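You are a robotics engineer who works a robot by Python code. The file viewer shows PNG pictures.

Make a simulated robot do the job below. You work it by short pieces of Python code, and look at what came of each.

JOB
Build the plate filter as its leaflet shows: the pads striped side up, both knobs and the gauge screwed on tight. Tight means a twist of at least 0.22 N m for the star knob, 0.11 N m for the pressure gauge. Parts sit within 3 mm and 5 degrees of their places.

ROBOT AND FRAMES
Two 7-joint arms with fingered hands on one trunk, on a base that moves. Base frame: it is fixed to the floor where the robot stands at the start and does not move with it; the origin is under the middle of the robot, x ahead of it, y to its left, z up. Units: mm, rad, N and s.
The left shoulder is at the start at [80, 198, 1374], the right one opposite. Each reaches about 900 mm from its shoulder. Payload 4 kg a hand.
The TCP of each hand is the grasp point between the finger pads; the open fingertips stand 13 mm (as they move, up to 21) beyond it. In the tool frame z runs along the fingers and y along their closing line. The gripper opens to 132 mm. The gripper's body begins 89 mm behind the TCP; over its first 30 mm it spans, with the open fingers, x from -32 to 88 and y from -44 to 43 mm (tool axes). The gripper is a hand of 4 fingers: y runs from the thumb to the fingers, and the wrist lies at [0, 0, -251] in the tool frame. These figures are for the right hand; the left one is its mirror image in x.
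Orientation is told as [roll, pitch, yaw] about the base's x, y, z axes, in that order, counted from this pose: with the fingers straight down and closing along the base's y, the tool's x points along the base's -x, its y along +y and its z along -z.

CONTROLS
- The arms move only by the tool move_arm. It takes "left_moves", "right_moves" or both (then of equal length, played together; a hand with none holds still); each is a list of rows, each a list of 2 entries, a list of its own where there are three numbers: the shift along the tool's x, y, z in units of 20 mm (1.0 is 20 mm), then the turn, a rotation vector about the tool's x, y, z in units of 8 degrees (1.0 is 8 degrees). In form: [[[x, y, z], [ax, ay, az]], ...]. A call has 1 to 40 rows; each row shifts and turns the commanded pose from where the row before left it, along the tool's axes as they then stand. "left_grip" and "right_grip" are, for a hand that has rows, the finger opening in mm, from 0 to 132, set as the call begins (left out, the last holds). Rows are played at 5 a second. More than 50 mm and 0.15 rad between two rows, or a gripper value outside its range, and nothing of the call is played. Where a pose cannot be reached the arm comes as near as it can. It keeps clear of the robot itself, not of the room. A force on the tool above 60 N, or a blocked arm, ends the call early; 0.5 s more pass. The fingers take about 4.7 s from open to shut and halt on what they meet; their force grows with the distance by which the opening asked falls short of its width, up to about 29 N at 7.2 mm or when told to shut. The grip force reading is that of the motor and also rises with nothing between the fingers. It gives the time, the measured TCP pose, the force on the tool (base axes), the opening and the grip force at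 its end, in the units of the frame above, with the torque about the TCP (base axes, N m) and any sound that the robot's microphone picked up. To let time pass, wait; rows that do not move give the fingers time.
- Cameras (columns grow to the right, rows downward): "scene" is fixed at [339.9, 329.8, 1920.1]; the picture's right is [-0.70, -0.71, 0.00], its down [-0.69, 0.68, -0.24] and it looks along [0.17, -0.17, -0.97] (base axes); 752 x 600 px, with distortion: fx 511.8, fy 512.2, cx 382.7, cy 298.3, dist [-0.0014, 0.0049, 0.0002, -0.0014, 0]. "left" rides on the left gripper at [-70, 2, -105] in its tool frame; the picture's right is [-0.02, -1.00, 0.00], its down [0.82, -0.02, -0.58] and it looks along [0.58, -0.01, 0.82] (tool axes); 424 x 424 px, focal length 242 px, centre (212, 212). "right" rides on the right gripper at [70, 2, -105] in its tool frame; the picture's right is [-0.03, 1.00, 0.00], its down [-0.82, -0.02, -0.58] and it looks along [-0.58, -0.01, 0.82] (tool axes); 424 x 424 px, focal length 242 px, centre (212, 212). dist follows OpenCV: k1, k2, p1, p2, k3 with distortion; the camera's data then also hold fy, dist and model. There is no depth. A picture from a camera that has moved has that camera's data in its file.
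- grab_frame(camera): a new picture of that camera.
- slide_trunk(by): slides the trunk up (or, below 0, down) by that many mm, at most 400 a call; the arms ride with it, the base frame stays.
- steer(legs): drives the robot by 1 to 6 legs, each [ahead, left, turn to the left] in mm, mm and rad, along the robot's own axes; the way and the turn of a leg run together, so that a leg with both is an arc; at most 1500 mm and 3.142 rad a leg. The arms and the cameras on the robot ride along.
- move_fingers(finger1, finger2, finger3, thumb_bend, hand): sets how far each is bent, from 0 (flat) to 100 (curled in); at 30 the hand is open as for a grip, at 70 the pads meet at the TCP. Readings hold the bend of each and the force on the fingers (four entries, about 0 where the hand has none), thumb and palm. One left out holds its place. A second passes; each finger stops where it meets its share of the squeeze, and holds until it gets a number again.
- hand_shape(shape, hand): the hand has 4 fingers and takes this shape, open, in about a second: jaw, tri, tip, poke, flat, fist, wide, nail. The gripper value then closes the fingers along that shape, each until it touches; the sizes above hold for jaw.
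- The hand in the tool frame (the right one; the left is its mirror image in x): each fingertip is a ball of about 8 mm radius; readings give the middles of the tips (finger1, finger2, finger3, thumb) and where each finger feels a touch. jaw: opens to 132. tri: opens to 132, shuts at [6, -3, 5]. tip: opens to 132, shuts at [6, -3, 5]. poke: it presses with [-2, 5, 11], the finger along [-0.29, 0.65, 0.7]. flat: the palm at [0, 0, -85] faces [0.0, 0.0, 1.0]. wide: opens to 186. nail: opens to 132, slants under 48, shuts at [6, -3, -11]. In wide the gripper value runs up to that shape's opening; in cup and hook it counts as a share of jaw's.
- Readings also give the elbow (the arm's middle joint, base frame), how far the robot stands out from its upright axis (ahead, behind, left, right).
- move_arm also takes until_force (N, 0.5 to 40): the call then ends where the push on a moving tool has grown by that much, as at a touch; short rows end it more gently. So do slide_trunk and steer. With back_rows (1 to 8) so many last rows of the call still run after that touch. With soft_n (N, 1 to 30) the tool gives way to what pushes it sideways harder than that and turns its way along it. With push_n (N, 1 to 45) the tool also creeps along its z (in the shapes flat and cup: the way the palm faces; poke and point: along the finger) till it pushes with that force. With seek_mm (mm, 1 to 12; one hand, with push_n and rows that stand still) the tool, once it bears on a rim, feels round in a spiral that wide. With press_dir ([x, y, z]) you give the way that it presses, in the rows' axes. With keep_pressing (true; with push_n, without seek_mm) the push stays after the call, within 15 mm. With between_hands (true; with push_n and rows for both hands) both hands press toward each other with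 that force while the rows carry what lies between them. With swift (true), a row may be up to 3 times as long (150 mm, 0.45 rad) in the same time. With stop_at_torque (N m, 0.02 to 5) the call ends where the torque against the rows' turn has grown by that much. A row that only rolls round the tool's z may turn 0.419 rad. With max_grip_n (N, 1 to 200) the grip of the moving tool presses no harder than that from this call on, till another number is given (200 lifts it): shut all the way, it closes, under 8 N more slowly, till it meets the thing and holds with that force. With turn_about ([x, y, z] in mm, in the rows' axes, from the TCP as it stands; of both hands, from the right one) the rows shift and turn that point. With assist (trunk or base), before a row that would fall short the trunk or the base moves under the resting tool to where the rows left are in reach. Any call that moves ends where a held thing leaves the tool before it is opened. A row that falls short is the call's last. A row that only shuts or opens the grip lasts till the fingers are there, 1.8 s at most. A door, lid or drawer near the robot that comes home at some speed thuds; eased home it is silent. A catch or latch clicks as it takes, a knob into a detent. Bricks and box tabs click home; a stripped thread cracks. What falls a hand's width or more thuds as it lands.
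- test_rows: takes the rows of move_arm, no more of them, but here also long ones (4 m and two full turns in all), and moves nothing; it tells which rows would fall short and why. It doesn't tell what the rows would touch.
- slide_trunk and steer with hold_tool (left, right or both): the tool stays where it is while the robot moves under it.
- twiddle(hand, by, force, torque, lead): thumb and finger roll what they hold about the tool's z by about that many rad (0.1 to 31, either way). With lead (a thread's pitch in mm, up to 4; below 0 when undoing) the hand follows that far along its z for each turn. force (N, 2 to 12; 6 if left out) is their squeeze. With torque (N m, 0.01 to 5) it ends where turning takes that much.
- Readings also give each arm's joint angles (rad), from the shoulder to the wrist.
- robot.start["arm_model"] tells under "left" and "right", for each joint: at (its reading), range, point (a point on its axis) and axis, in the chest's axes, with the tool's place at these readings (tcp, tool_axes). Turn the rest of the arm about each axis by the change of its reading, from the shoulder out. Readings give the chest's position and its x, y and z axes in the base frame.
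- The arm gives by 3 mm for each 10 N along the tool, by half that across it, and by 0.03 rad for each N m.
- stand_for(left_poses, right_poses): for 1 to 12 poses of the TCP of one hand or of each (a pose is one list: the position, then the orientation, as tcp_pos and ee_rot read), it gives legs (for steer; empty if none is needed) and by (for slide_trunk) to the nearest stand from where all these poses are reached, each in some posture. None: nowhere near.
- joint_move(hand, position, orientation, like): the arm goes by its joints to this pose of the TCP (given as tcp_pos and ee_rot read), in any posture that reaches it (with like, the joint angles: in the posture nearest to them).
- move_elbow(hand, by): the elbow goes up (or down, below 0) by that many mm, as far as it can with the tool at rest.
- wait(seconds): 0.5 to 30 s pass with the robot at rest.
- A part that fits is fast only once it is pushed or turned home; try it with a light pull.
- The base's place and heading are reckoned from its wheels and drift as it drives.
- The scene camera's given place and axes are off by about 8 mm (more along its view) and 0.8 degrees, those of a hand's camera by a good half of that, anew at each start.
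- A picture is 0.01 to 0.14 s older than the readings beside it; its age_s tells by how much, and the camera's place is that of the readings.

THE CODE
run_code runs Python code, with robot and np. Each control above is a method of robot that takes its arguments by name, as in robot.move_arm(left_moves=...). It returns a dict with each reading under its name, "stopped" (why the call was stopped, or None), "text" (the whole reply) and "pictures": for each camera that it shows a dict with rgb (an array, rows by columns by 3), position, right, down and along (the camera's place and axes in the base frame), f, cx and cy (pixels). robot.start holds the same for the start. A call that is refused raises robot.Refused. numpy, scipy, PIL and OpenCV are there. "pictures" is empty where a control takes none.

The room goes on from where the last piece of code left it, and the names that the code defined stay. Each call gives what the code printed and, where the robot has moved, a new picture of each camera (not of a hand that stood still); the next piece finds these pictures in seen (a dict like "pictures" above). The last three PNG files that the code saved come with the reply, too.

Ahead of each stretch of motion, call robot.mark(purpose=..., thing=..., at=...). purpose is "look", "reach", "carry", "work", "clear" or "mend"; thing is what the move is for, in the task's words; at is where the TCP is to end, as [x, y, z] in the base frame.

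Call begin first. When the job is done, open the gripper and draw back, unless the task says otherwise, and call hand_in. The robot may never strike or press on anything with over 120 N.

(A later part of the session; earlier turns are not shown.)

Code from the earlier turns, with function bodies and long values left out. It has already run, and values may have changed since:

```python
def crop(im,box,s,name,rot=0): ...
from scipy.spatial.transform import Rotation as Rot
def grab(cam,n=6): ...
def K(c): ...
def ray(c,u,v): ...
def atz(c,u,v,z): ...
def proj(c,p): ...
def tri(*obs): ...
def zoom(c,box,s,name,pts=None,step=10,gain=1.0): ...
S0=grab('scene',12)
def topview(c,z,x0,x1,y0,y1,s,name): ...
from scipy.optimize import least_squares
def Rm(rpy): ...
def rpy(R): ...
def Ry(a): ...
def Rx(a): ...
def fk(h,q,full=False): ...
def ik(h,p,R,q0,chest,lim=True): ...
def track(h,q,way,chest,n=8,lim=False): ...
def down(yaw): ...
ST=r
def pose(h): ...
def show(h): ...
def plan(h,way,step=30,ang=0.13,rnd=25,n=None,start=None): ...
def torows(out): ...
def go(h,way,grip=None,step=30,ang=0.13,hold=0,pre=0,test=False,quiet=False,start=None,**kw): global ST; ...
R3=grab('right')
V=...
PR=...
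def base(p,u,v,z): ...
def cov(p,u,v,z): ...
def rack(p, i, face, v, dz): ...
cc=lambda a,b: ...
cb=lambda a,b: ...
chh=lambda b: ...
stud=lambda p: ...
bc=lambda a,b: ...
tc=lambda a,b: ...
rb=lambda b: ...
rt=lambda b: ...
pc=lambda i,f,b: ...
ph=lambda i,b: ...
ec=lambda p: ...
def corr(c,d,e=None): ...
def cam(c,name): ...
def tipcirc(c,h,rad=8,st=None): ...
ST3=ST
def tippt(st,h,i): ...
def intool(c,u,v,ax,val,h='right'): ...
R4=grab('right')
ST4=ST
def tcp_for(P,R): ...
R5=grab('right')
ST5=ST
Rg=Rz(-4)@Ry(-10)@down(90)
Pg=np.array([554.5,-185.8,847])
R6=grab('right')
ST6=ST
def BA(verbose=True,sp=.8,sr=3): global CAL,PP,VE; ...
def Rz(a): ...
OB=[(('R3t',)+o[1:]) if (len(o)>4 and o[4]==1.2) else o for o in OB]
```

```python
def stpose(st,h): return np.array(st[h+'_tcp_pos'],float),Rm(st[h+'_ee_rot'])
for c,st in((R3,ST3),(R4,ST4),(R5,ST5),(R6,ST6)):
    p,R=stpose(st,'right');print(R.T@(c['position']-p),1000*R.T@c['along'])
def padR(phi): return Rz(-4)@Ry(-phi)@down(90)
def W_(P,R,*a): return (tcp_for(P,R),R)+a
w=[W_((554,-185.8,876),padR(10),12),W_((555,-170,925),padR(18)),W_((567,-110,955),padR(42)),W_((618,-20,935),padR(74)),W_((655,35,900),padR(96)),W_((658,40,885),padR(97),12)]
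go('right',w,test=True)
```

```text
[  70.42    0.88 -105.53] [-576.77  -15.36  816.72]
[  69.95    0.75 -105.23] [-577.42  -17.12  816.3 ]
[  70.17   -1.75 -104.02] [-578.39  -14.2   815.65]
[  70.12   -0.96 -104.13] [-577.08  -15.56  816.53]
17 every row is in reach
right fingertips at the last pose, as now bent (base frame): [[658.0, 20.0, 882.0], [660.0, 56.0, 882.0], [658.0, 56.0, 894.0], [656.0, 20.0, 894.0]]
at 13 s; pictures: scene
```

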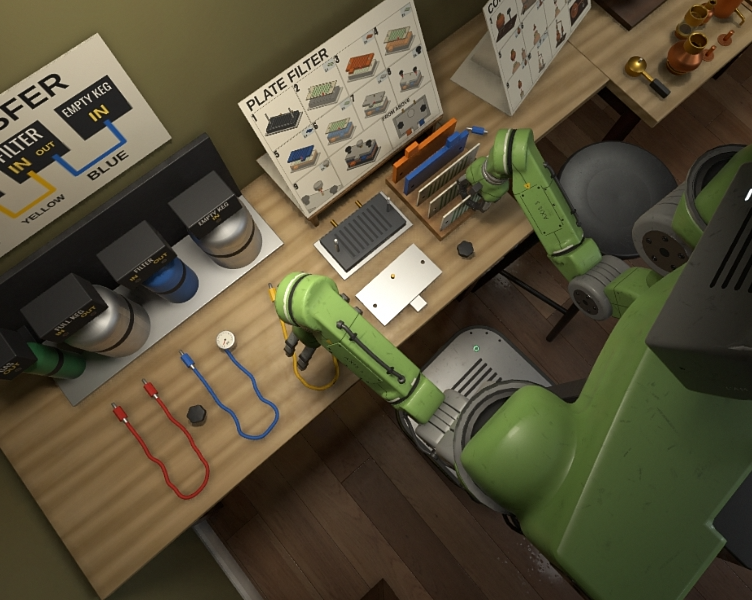

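```python
def handpts(h,tip=8):
    sx=1 if h=='right' else -1;P=[]
    for x in(-18,18):
        for s in(-1,1):
            ch=[(tip,5,8),(tip+15*max(0,1-tip/130),-10,9.5),(min(tip+30,38+tip*.45),-40,11),(33,-95,12)]
            for a,b in zip(ch[:-1],ch[1:]):
                for t in np.linspace(0,1,4):
                    y,z,r=np.array(a)*(1-t)+np.array(b)*t;P.append((x,s*y,z,r))
    P+=[(0,0,-125,46),(0,0,-165,48),(0,0,-205,55),(0,0,-251,65),(70*sx,0,-112,25)]
    return np.array(P,float)
def boxd(P,c,R,hs):
    q=np.abs((P-c)@R)-hs;return np.linalg.norm(np.maximum(q,0),axis=1)+np.minimum(q.max(1),0)
def obstacles(racked,stack,cover=True):
    p=PP;O={'table':([700,300,660],Rz(-4),[255,630,100])}
    for i in racked:
        O['rack%d'%i]=(rack(p,i,0,0,-50),Rz(-4),[2 if i<3 else 6,95,50])
        if i>2: O['tab%d'%i]=(rack(p,i,0,42 if i==4 else -42,13),Rz(-4),[7,15,13])
    O['rack']=(rack(p,2,0,0,-94),Rz(-4),[104,104,12])
    O['stack']=(base(p,0,0,(760+stack)/2),Rz(p['ba']),[50,95,(stack-760)/2])
    for b in(1,-1): O['rod%d'%b]=(base(p,0,b*p['H'],817),np.eye(3),[4,4,40])
    if cover: O['cover']=(cov(p,0,0,7),Rz(p['ca']),[50,95,7]);O['stud']=(cov(p,22,0,13),np.eye(3),[5,5,13])
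    Rl=Rz(-4)@Ry(25);O['leaflet']=(np.array([783,-105,790])+Rl@[4,0,165],Rl,[4,225,165])
    return O
PARTP=np.array([(x,y,0) for x in np.linspace(-50,50,7) for y in np.linspace(-95,95,13)])
def check(h,out,O,part=None,pr=2,tip=8,other=True):
    HP=handpts(h,tip);q=np.array(ST[h+'_joint angles']);ch=np.array(ST['chest position'])
    oh='left' if h=='right' else 'right';po,Ro=pose(oh);OP=handpts(oh,ST[oh+'_finger_gap']/2+8);OW=OP[:,:3]@Ro.T+po
    for k,(p,R) in enumerate(out):
        s=''
        sets=[('hand',HP[:,:3]@R.T+p,HP[:,3])]
        if part is not None: sets.append(('part',(PARTP@part[1].T+part[0])@R.T+p,np.full(len(PARTP),pr)))
        for nm,P,r in sets:
            d={n:(boxd(P,np.array(c),Rb,np.array(hs))-r).min() for n,(c,Rb,hs) in O.items()}
            d['other']=(np.linalg.norm(P[:,None]-OW[None],axis=2)-r[:,None]-OP[None,:,3]).min()
            n=min(d,key=d.get);s+=' %s:%s %.0f'%(nm,n,d[n])
        q,e=ik(h,p,R,q,ch);print(k,p.round(),s,q,round(e,1))
def part_in_tool(h,c,Rp,st=None):
    p,R=stpose(st or ST,h);return R.T@(c-p),R.T@Rp
Rpad_rack=Rz(-4)@np.array([[0,0,-1],[0,-1,0],[-1,0,0.]])
part=part_in_tool('right',rack(PP,0,0,0,-PP['W']),Rpad_rack);print(part)
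def toolfor(part,c,Rp):
    R=Rp@part[1].T;return np.array(c,float)-R@part[0],R
pe,Re=toolfor(part,base(PP,0,0,884),Rz(PP['ba'])@Ry(-3))
R0_=pose('right')[1]
rv=Rot.from_matrix(Re@R0_.T).as_rotvec();print(rv,np.linalg.norm(rv))
def geo(Ra,Rb,s,axis_hint):
    rv=Rot.from_matrix(Rb@Ra.T).as_rotvec();a=np.linalg.norm(rv)
    if rv@axis_hint<0: rv=rv/a*(a-2*np.pi)
    return Rot.from_rotvec(rv*s).as_matrix()@Ra
hint=np.array([-1,0,1.])
G=lambda s:geo(R0_,Re,s,hint)
print(G(.5)[:,2])
w=[W_((554,-185.8,876),R0_,12),W_((550,-175,930),G(.04)),W_((560,-125,985),G(.25)),W_((590,-50,1000),G(.5)),W_((630,10,965),G(.75)),W_((655,36,905),G(.96)),(pe,Re,12)]
check('right',plan('right',w),obstacles([1,2,3,4],789),part)
go('right',w,test=True)
```

```text
(array([ 0.09,  4.03, 34.96]), array([[-0.01,  1.  , -0.  ],
       [ 0.17,  0.  ,  0.99],
       [ 0.99,  0.01, -0.17]]))
[ 2.27 -0.15 -2.16] 3.1388415709248045
[ 0.54 -0.64 -0.55]
0 [ 553. -186.  851.]  hand:rack1 11 part:rack -9 [ 0.12 -0.57  0.87  1.69  2.3   2.31 -0.9 ] 0.0
1 [ 553. -186.  863.]  hand:rack1 15 part:rack -7 [ 0.12 -0.58  0.91  1.69  2.27  2.35 -0.93] 0.0
2 [ 553. -186.  875.]  hand:rack1 22 part:rack 5 [ 0.12 -0.59  0.96  1.68  2.23  2.4  -0.96] 0.0
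3 [ 552. -183.  895.]  hand:rack1 35 part:rack 22 [ 0.09 -0.63  1.05  1.66  2.15  2.48 -1.02] 0.0
4 [ 550. -177.  922.]  hand:rack1 56 part:rack1 34 [ 0.04 -0.69  1.2   1.62  2.03  2.56 -1.11] 0.0
5 [ 550. -169.  941.]  hand:rack1 71 part:rack1 28 [-0.05 -0.74  1.31  1.57  1.92  2.6  -1.17] 0.0
6 [ 552. -159.  952.]  hand:rack1 80 part:rack1 29 [-0.15 -0.77  1.39  1.52  1.82  2.6  -1.22] 0.0
7 [ 554. -149.  962.]  hand:rack1 88 part:rack1 36 [-0.24 -0.8   1.45  1.47  1.72  2.6  -1.26] 0.0
8 [ 556. -139.  973.]  hand:rack1 96 part:rack1 42 [-0.34 -0.82  1.52  1.41  1.63  2.59 -1.3 ] 0.0
9 [ 558. -129.  983.]  hand:rack1 104 part:rack1 48 [-0.42 -0.84  1.57  1.35  1.55  2.59 -1.35] 0.0
10 [ 561. -118.  990.]  hand:rack1 109 part:rack1 51 [-0.51 -0.84  1.6   1.29  1.47  2.57 -1.39] 0.0
11 [ 565. -105.  992.]  hand:rack1 110 part:rack1 51 [-0.58 -0.82  1.61  1.23  1.42  2.54 -1.41] 0.0
12 [570. -93. 995.]  hand:rack1 110 part:rack1 49 [-0.65 -0.8   1.61  1.17  1.36  2.51 -1.44] 0.0
13 [574. -81. 997.]  hand:other 99 part:rack1 48 [-0.71 -0.77  1.61  1.12  1.32  2.47 -1.47] 0.0
14 [579. -69. 999.]  hand:other 86 part:rack1 47 [-0.77 -0.75  1.6   1.07  1.28  2.43 -1.5 ] 0.0
15 [ 584.  -56. 1001.]  hand:other 77 part:rack1 46 [-0.82 -0.72  1.58  1.02  1.25  2.38 -1.53] 0.0
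16 [ 589.  -45. 1000.]  hand:other 74 part:rack1 42 [-0.86 -0.71  1.56  0.99  1.23  2.32 -1.55] 0.0
17 [595. -35. 995.]  hand:other 73 part:rack1 35 [-0.9  -0.69  1.52  0.96  1.23  2.25 -1.56] 0.0
18 [601. -25. 989.]  hand:other 75 part:rack1 29 [-0.92 -0.68  1.49  0.94  1.24  2.16 -1.57] 0.0
19 [607. -16. 984.]  hand:other 71 part:rack1 30 [-0.94 -0.67  1.45  0.92  1.24  2.08 -1.57] 0.0
20 [614.  -6. 978.]  hand:other 67 part:rack1 35 [-0.96 -0.67  1.42  0.9   1.24  1.99 -1.58] 0.0
21 [620.   3. 972.]  hand:other 63 part:rack2 38 [-0.97 -0.67  1.4   0.89  1.25  1.89 -1.59] 0.0
22 [626.  12. 964.]  hand:other 62 part:rack2 39 [-0.98 -0.68  1.37  0.88  1.25  1.8  -1.6 ] 0.0
23 [631.  17. 954.]  hand:other 60 part:rack2 40 [-0.97 -0.7   1.34  0.87  1.26  1.69 -1.6 ] 0.0
24 [635.  22. 942.]  hand:other 52 part:rack3 38 [-0.96 -0.72  1.32  0.86  1.26  1.57 -1.59] 0.0
25 [640.  27. 930.]  hand:other 47 part:rack3 38 [-0.95 -0.74  1.3   0.86  1.26  1.45 -1.59] 0.0
26 [645.  31. 919.]  hand:other 49 part:rack3 41 [-0.92 -0.75  1.28  0.85  1.25  1.33 -1.59] 0.0
27 [649.  36. 907.]  hand:other 56 part:rod-1 41 [-0.89 -0.77  1.26  0.84  1.24  1.21 -1.59] 0.0
28 [652.  38. 896.]  hand:rod-1 60 part:rod-1 33 [-0.87 -0.77  1.23  0.83  1.22  1.12 -1.57] 0.0
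29 [654.  40. 884.]  hand:rod-1 56 part:rod1 25 [-0.84 -0.76  1.21  0.81  1.19  1.05 -1.55] 0.0
29 every row is in reach
right fingertips at the last pose, as now bent (base frame): [[661.0, 56.0, 894.0], [658.0, 20.0, 894.0], [657.0, 20.0, 881.0], [660.0, 56.0, 881.0]]
at 13 s; pictures: scene
```

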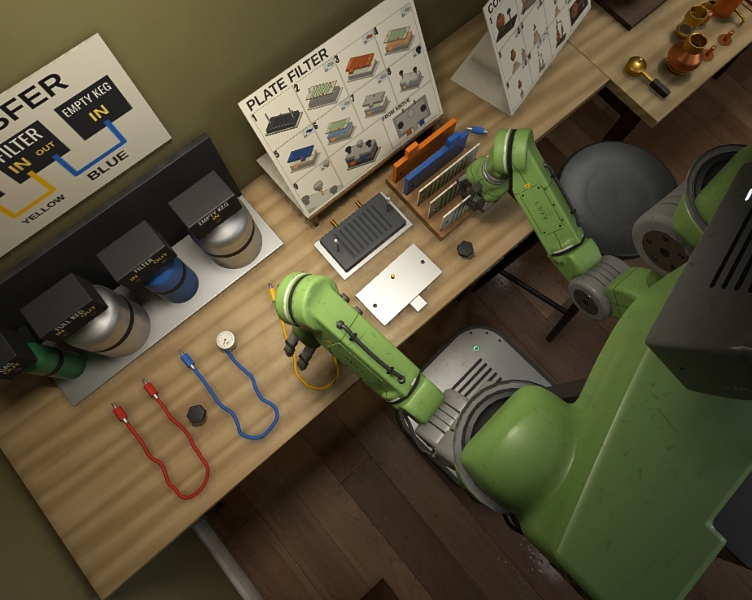

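```python
robot.mark(purpose='carry',thing='first pad',at=pe.tolist())
go('right',w)
R7=grab('right');S7=grab('scene',12);ST7=ST
zoom(R7,(0,0,424,424),3,'a.png',step=20,gain=1.4)
zoom(S7,(300,165,450,315),8,'b.png')
```

```text
t 20.3 stopped: None
right pos [653.1, 40.2, 887.2] rot [1.458, 0.003, -1.632] F [-0.9, -0.4, 0.6] T [0.01, -0.01, -0.01] gap 0.4 gf 29.0 [27.6, 26.4, 26.4, 0.1, 27.9, 0.1]
 q [-0.85, -0.719, 1.073, 0.974, 1.237, 1.056, -1.63] elbow [212.4, -160.4, 1022.8] chest [146.0, 51.1, 1294.6] tips [[18.2, 8.0, 5.4], [-18.1, 6.2, 3.9], [-18.2, -6.0, 3.8], [18.3, -5.3, 3.6]]
  > right_touch: [[18.6, 3.0, 4.9], [-17.5, 3.1, 3.8], [-17.8, -0.6, 3.6], [17.2, -1.9, 4.3]]
  > right joints allow a turn about the tool's z of: [4.887, -1.571]
at 20 s; pictures: scene, right, a.png, b.png
```

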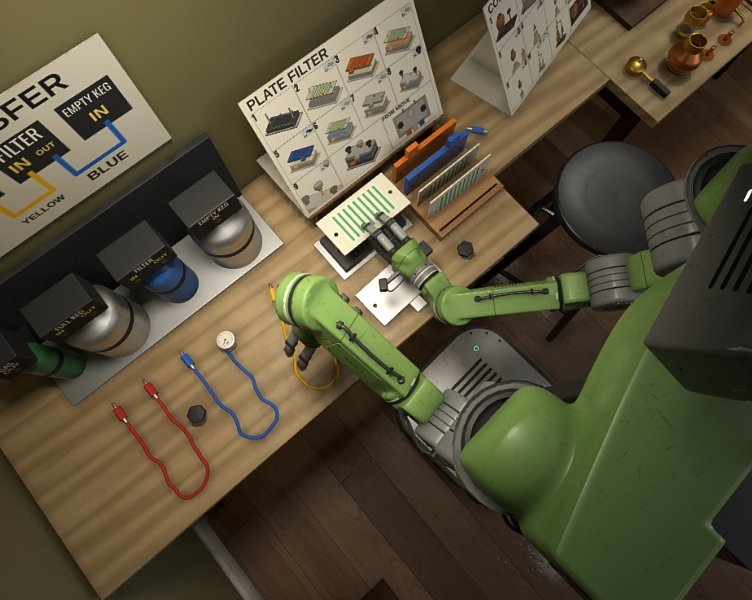

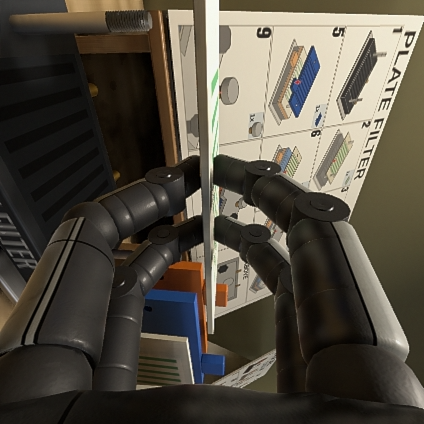

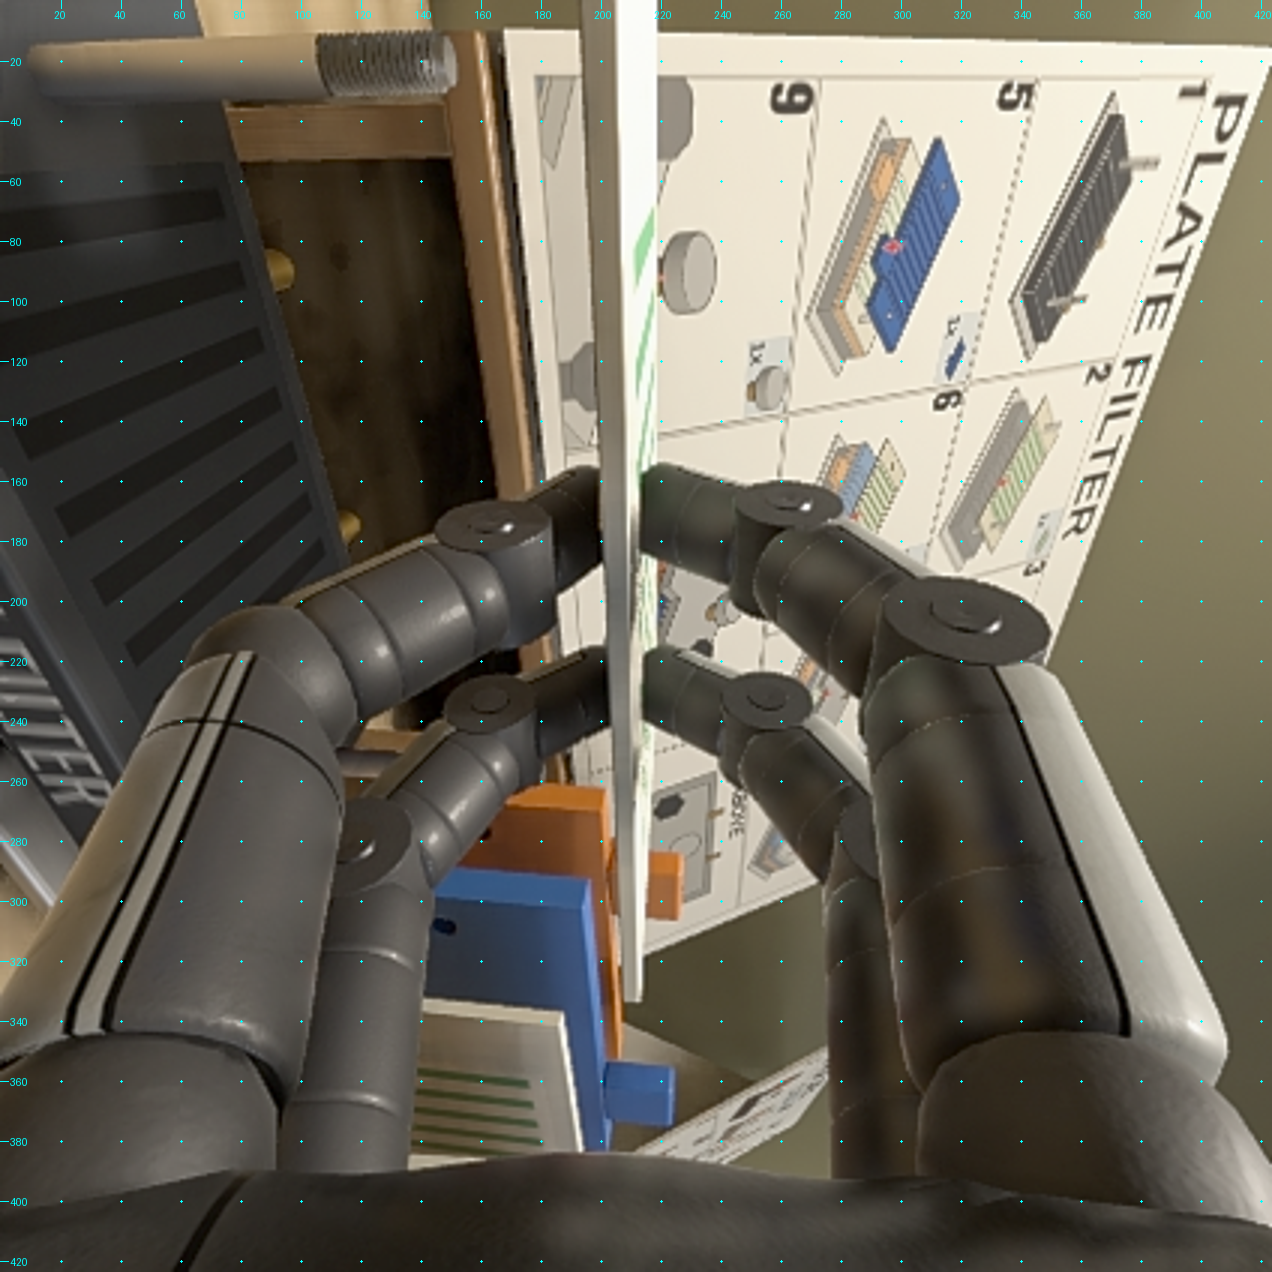

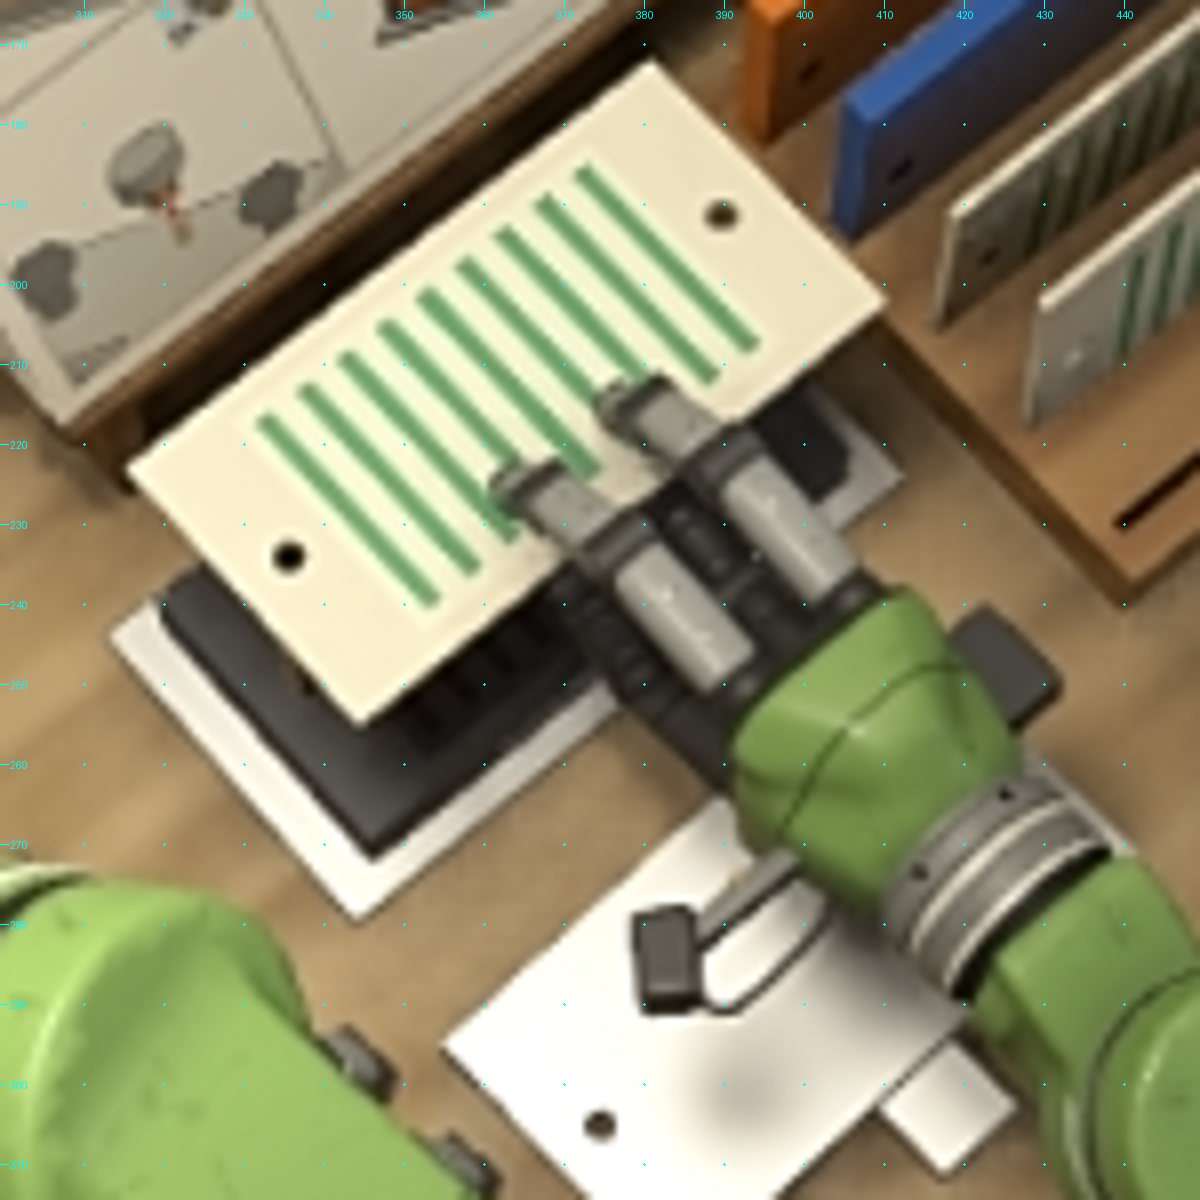

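```python
zoom(R7,(0,0,240,70),6,'a.png',gain=1.6)
zoom(R7,(100,235,240,385),8,'b.png',gain=1.6)
def blob(c,u,v,r=4,dark=True):
    g=c['rgb'].astype(float).mean(2);g=(g/255)**2.2
    for it in range(3):
        ys,xs=np.mgrid[int(v)-r-3:int(v)+r+4,int(u)-r-3:int(u)+r+4];d=np.hypot(xs-u,ys-v);a=g[ys,xs]
        ring=(d>r)&(d<r+1.5);bg=np.median(a[ring]);wt=np.clip((bg-a if dark else a-bg)-.05*bg,0,None)*(d<=r)
        u,v=(wt*xs).sum()/wt.sum(),(wt*ys).sum()/wt.sum()
    return round(u,2),round(v,2)
print(blob(S7,335.5,234),blob(S7,389.6,191.5),blob(S0,374.5,305,3),blob(S0,422.2,261.4))
zoom(S0,(322,228,352,258),20,'c.png',step=5,pts=proj(cam(S0,'scene'),[rt(1)(PP),rb(1)(PP)]))
for v in(20,140,300): print(v,R7['rgb'][v,188:224].mean(1).round())
```

```text
(np.float64(335.64), np.float64(234.16)) (np.float64(389.76), np.float64(191.5)) (np.float64(374.57), np.float64(305.22)) (np.float64(422.28), np.float64(261.51))
20 [201. 200. 200. 202. 211. 146.  57.  82.  85.  84.  84.  83.  85.  84.  88.  86.  81. 143. 248. 249. 248. 248. 248. 249. 248. 248. 248. 249. 248. 248. 247.
 214. 215. 215. 216. 216.]
140 [148. 167. 166. 164. 164. 164. 164. 163. 166. 171. 125.  47.  86.  86.  84.  85.  82.  84.  83.  75. 147. 238. 235. 237. 240. 240. 206. 154. 240. 243. 225.
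 198. 201. 202. 202. 203.]
300 [ 67.  67.  68.  67.  67.  65.  95. 134. 136.  82.  68.  66.  62.  64.  99.  64.  60.  64.  90. 130. 124. 123. 117. 133. 241. 242. 243. 148.  78.  78.  78.
  79.  80.  80.  80.  79.]
at 20 s; pictures: a.png, b.png, c.png
```

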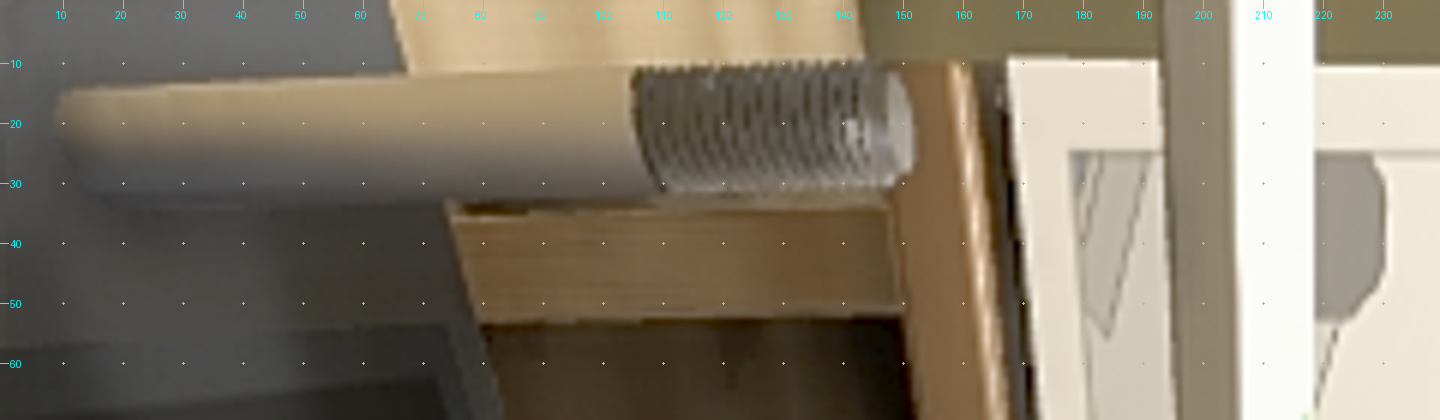

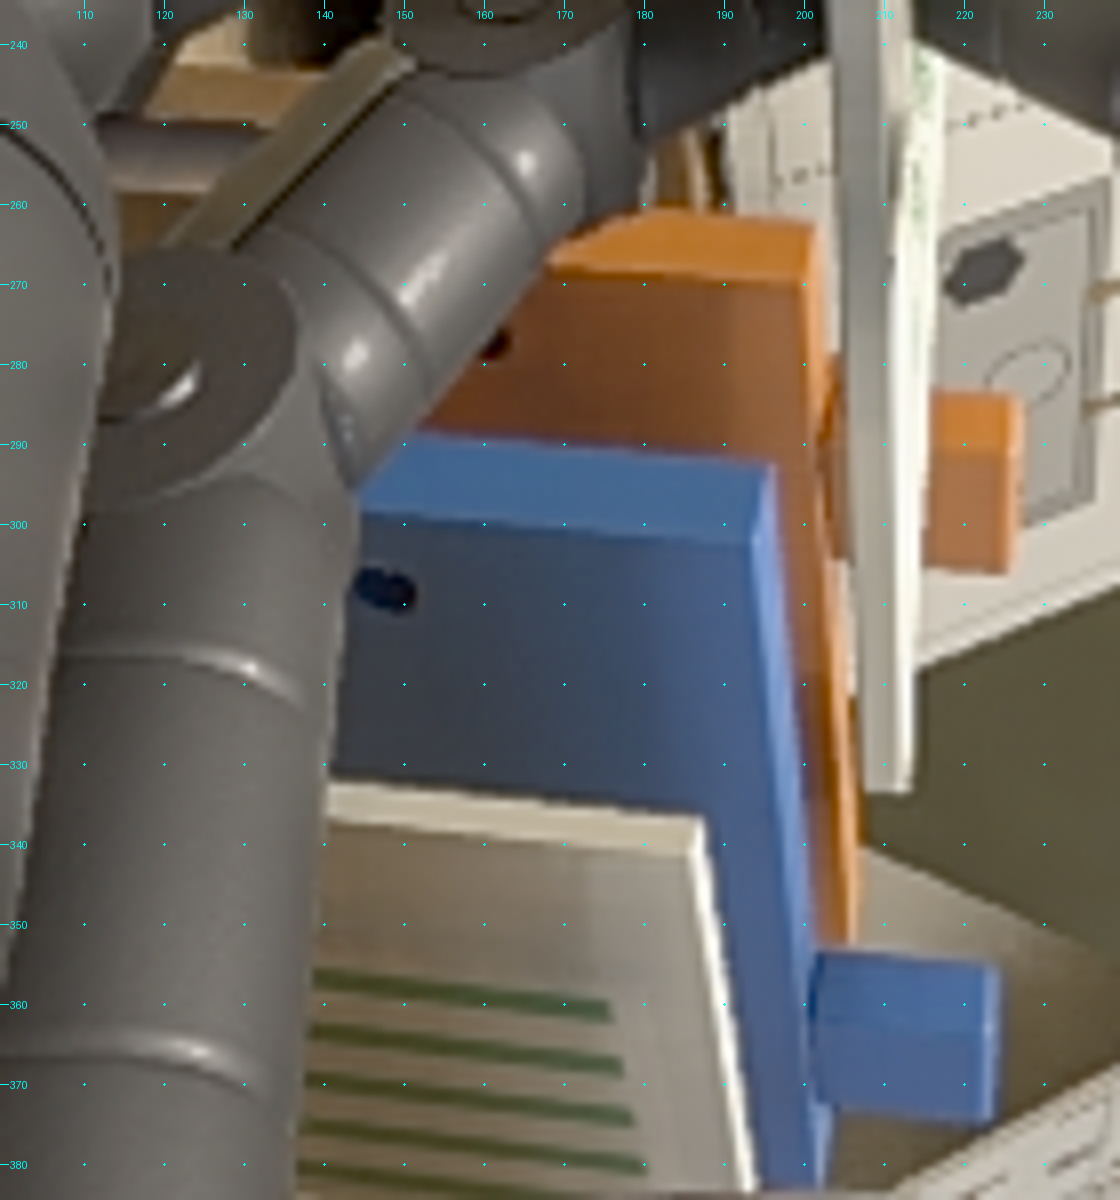

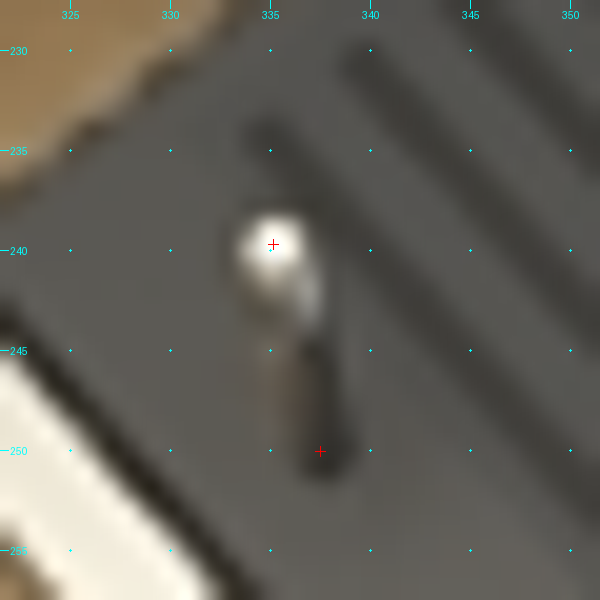

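```python
V['R7']=('right',R7)
PR.update(hx=(689,10),hy=(38,10),hz=(885,10),hr=(0,3),hp=(0,5),ha=(-4,3),e1=(75,20),e2=(80,20),e3=(-50,30),e4=(815,30),e5=(20,30))
def held(p,u,v,w): return Rz(p['ha'])@Ry(p['hp'])@Rx(p['hr'])@[u,v,w]+[p['hx'],p['hy'],p['hz']]
hc=lambda a,b,f=1:(lambda p:held(p,a*p['W'],b*p['L'],f*p['pt']/2))
hh=lambda b:(lambda p:held(p,0,b*p['H'],p['pt']/2))
he=lambda a,f,k:(lambda p:held(p,a*p['W'],p[k],f*p['pt']/2))
OB+=[('S',hh(1),335.6,234.05,.15),('S',hh(-1),389.7,191.45,.15),('S',hc(1,1),315,223),('S',hc(1,-1),381,171.7),('S',hc(-1,-1),410.4,202),('S',hc(-1,1),344.4,255.1),
('R7',rt(1),149,20.2,.6),('R7',rb(1),14.5,23.8,1.5),('R7',lambda p:base(p,0,-p['H'],p['e4']),120,253.9),('R7',hc(-1,-1,0),209.5,333.5),('R7',he(-1,1,'e1'),205.1,20),('R7',he(-1,-1,'e1'),193,20.3),('R7',he(1,1,'e2'),218.3,20),('R7',he(-1,0,'e3'),208.6,300),('R7',he(1,1,'e5'),218,140),
('R7',pc(4,1,1),201.3,262.7,.5),('R7',pc(4,-1,1),199.5,270.3,.5),('R7',pc(3,1,1),196.2,292.7,.5),('R7',pc(3,-1,1),193.3,302.7,.5),('R7',pc(2,0,1),186.5,339.3,.5),('R7',ph(3,1),147.6,308.3,.5)]
BA()
p=PP
print('rods',rt(1)(p),rt(-1)(p),'holes',held(p,0,p['H'],-2),held(p,0,-p['H'],-2))
part=part_in_tool('right',held(p,0,0,0),Rz(p['ha'])@Ry(p['hp'])@Rx(p['hr']));print(part)
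c=corr(R7,CAL['right'],VE['R7']);d=np.linalg.norm(base(p,0,p['H'],835)-c['position'])
print('rod dia',d*np.arccos(ray(c,100,10.8)[1]@ray(c,101,31.8)[1]))
c=corr(R5,CAL['right'],VE['R5']);d=np.linalg.norm(ph(0,-1)(p)-c['position'])
print('hole dia',d*np.arccos(ray(c,239,7.3)[1]@ray(c,239,36.3)[1]))
```

```text
rms 0.2985214824583533 [(96, 'R3t', (300, 226.7), array([-1.27, -0.02])), (97, 'R3t', (117.6, 229), array([1.6 , 0.16])), (98, 'R3t', (98.5, 172.5), array([ 2.16, -1.62])), (122, 'R6', (176.7, 356.5), array([0.46, 0.9 ])), (123, 'R6', (145.7, 347.7), array([-0.69, -0.87])), (131, 'R7', (14.5, 23.8), array([-0.35,  0.82]))]
T 761.03(0.8), L 94.35(0.2), W 49.34(0.1), H 77.56(0.2), bx 689.46(0.8), by 38.82(0.7), ba -3.81(0.1), bz 789.81(0.7), rz 858.19(0.6), cx 539.77(0.8), cy 67.29(0.8), ca -1.32(0.1), ct 13.31(0.4), sx 21.91(0.2), sh 11.13(0.3), kx 554.92(0.7), ky -185.86(0.5), ka -3.98(0.1), kp 41.74(0.2), kz 866.08(0.6), pt 3.62(0.1), qt 11.83(0.2), ex 409.16(0.7), ey -290.22(0.7), tl 108.37(0.4), tw 58.94(0.2), tt 4.59(0.5), hx 688.02(0.8), hy 35.53(0.7), hz 886.74(0.6), hr 0.27(0.1), hp 2.77(0.2), ha -3.82(0.2), e1 77.46(0.5), e2 83.26(0.5), e3 -55.91(0.6), e4 806.25(0.7), e5 9.31(0.4)
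{'scene': array([-4.48,  1.06, -9.06,  5.79, 11.87,  1.09]), 'right': array([ 1.79, -0.7 ,  0.1 , -1.15,  8.08, -5.18]), 'left': array([-2.26, -1.08, -0.69, -2.11, -3.49, -6.85])}
{'L1': array([-0.38, -0.22,  0.44, -0.2 , -2.55, -1.75]), 'L2': array([ 0.22,  0.14, -0.46, -0.32,  1.68,  0.04]), 'R2': array([ 0.61, -0.25, -0.36, -1.04,  0.34, -2.32]), 'R3': array([-0.77, -0.87, -0.09, -2.29, -4.32, -0.08]), 'R3t': array([ 0., -0.,  0.,  0.,  0.,  0.]), 'R4': array([-0.71,  0.52, -0.03, -0.04,  0.84,  0.05]), 'R5': array([ 0.56,  0.65, -0.95,  3.24,  1.57,  0.25]), 'R6': array([-0.27,  0.34, -0.27, -2.37, -1.6 ,  0.84]), 'R7': array([-1.41,  0.54,  0.2 ,  0.65,  0.98, -1.77])}
rods [694.61 116.21 858.19] [684.31 -38.57 858.19] holes [693.11 112.93 885.11] [682.74 -41.84 884.38]
(array([-2.53,  3.51, 34.97]), array([[-0.01,  1.  , -0.  ],
       [ 0.06,  0.  ,  1.  ],
       [ 1.  ,  0.01, -0.06]]))
rod dia 7.983336787784029
hole dia 9.939077364295743
at 20 s; pictures: none, as the robot has not moved
```

```python
def rel(h,d,dR=None,about=None):
    p,R=pose(h);d=np.array(d,float)
    if dR is None: return (p+d,R)
    a=p if about is None else np.array(about,float)
    return (a+dR@(p-a)+d,dR@R)
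robot.mark(purpose='carry',thing='first pad',at=[655,43.5,832])
go('right',[rel('right',[1.5,3.2,-22])],step=8)
R8=grab('right');S8=grab('scene',12);ST8=ST
SC=cam(S0,'scene')
print(blob(S8,335.2,238.8),blob(S8,388.2,197),proj(SC,[base(PP,0,b*PP['H'],866.5) for b in(1,-1)]))
zoom(R8,(0,0,240,100),6,'a.png',gain=1.2)
zoom(S8,(305,165,425,285),10,'b.png',pts=proj(SC,[base(PP,0,b*PP['H'],866.5) for b in(1,-1)]+[base(PP,a*PP['W'],b*PP['L'],866.5-a*2.4) for a in(1,-1) for b in(1,-1)]))
```

```text
t 21.4 stopped: None
right pos [655.2, 41.6, 866.7] rot [1.463, 0.003, -1.632] F [-0.6, 0.6, -0.5] T [-0.07, 0.01, 0.01] gap 0.4 gf 29.1 [27.7, 26.4, 26.4, 0.1, 28.0, 0.0]
 q [-0.845, -0.649, 1.007, 0.92, 1.194, 1.054, -1.564] elbow [217.2, -154.3, 1014.8] chest [146.1, 51.2, 1294.6] tips [[18.2, 8.0, 5.4], [-18.1, 6.2, 3.9], [-18.2, -6.0, 3.8], [18.3, -5.3, 3.6]]
  > right_touch: [[18.0, 3.0, 5.0], [-18.0, 3.1, 4.3], [-18.3, -1.0, 3.7], [17.8, -0.8, 3.6]]
  > right joints allow a turn about the tool's z of: [4.712, -1.571]
(np.float64(334.8), np.float64(237.05)) (np.float64(387.98), np.float64(195.18)) [[334.9  238.37]
 [387.95 196.22]]
at 21 s; pictures: scene, right, a.png, b.png
```

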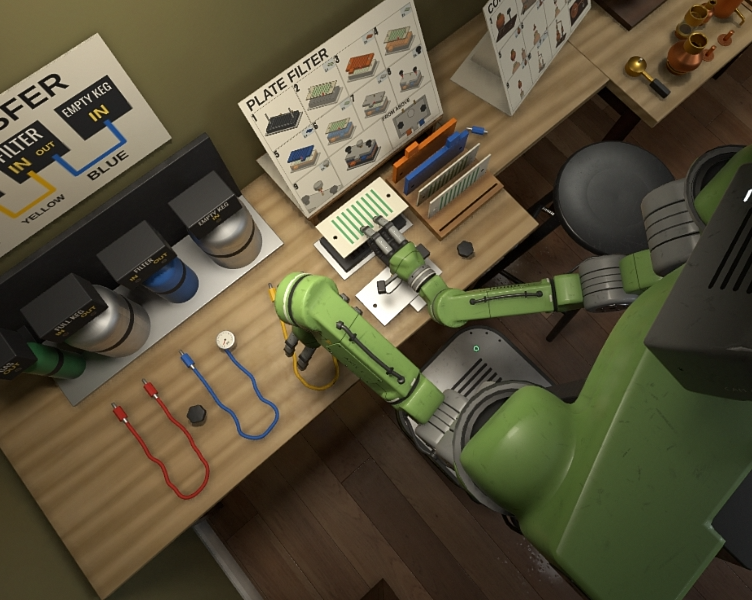

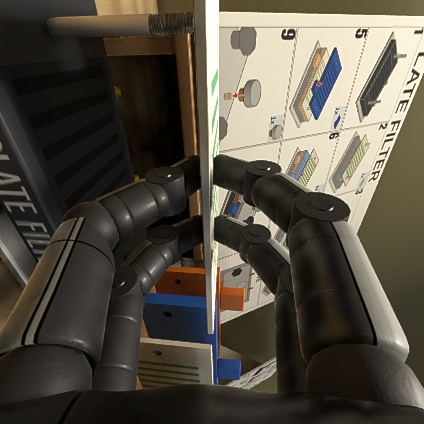

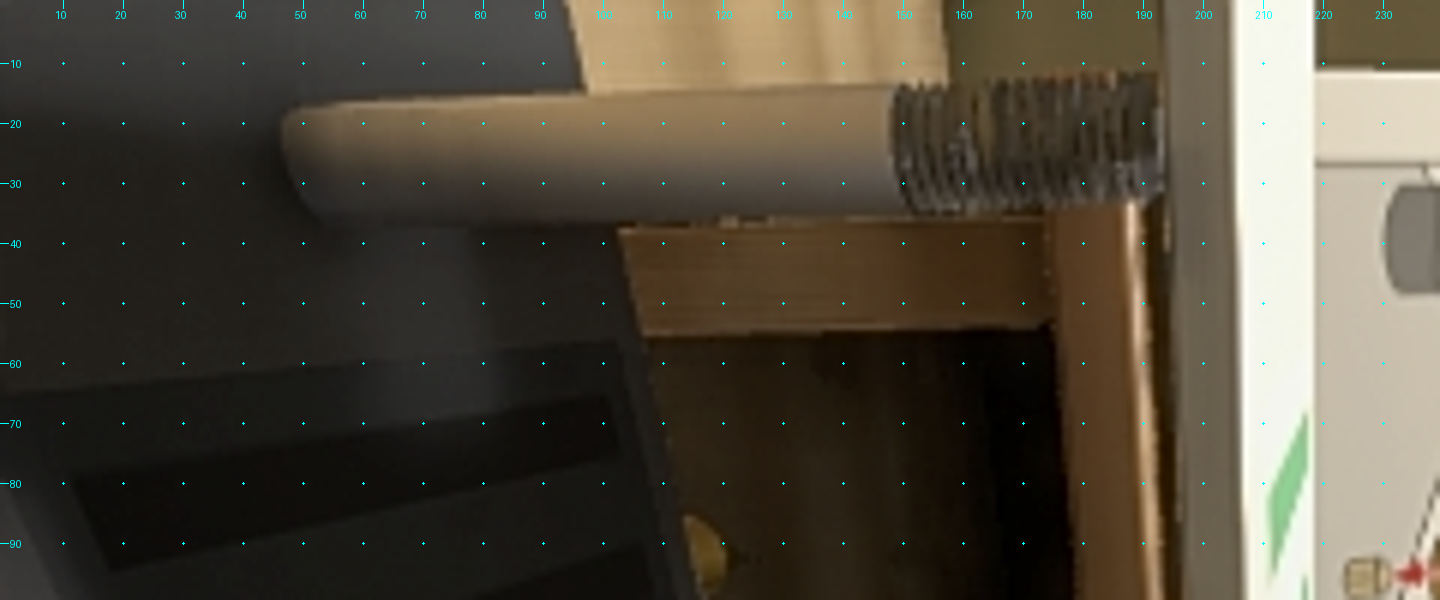

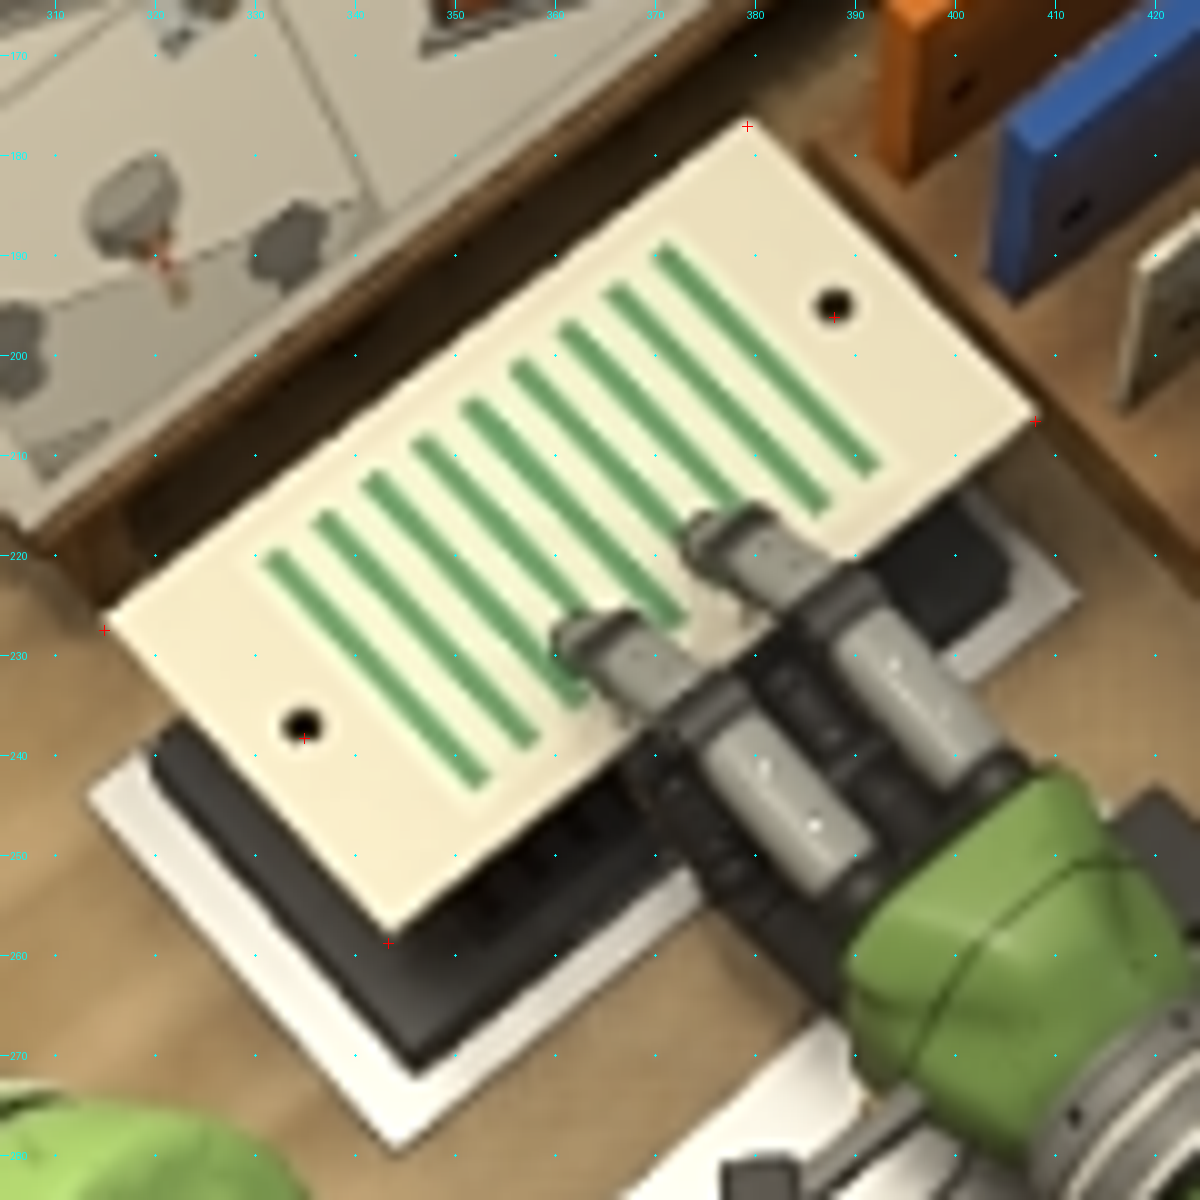

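```python
robot.mark(purpose='carry',thing='first pad',at=[654,43.3,832])
go('right',[rel('right',[-1.3,1.7,-2]),rel('right',[-1.3,1.7,-15])],step=3,until_force=2)
R9=grab('right');S9=grab('scene',12);ST9=ST
zoom(R9,(0,0,424,424),3,'a.png',gain=1.4,step=20)
zoom(S9,(305,165,425,285),10,'b.png',pts=proj(SC,[base(PP,a*PP['W'],b*PP['L'],853.5-a*2.4) for a in(1,-1) for b in(1,-1)]))
```

```text
t 22.9 stopped: None
right pos [655.5, 43.8, 851.7] rot [1.463, 0.002, -1.632] F [-0.4, 0.0, -0.1] T [0.02, 0.03, -0.01] gap 0.4 gf 29.5 [27.5, 26.5, 26.5, 0.0, 27.6, 0.1]
 q [-0.853, -0.607, 0.963, 0.885, 1.164, 1.07, -1.524] elbow [224.9, -149.6, 1011.7] chest [146.1, 51.2, 1294.6] tips [[18.2, 8.0, 5.4], [-18.1, 6.2, 3.9], [-18.2, -6.0, 3.8], [18.3, -5.3, 3.6]]
  > right_touch: [[18.1, 3.3, 5.5], [-17.9, 2.8, 4.5], [-18.7, -1.9, 3.8], [18.0, -1.1, 4.0]]
  > right joints allow a turn about the tool's z of: [4.712, -1.745]
at 23 s; pictures: scene, right, a.png, b.png
```

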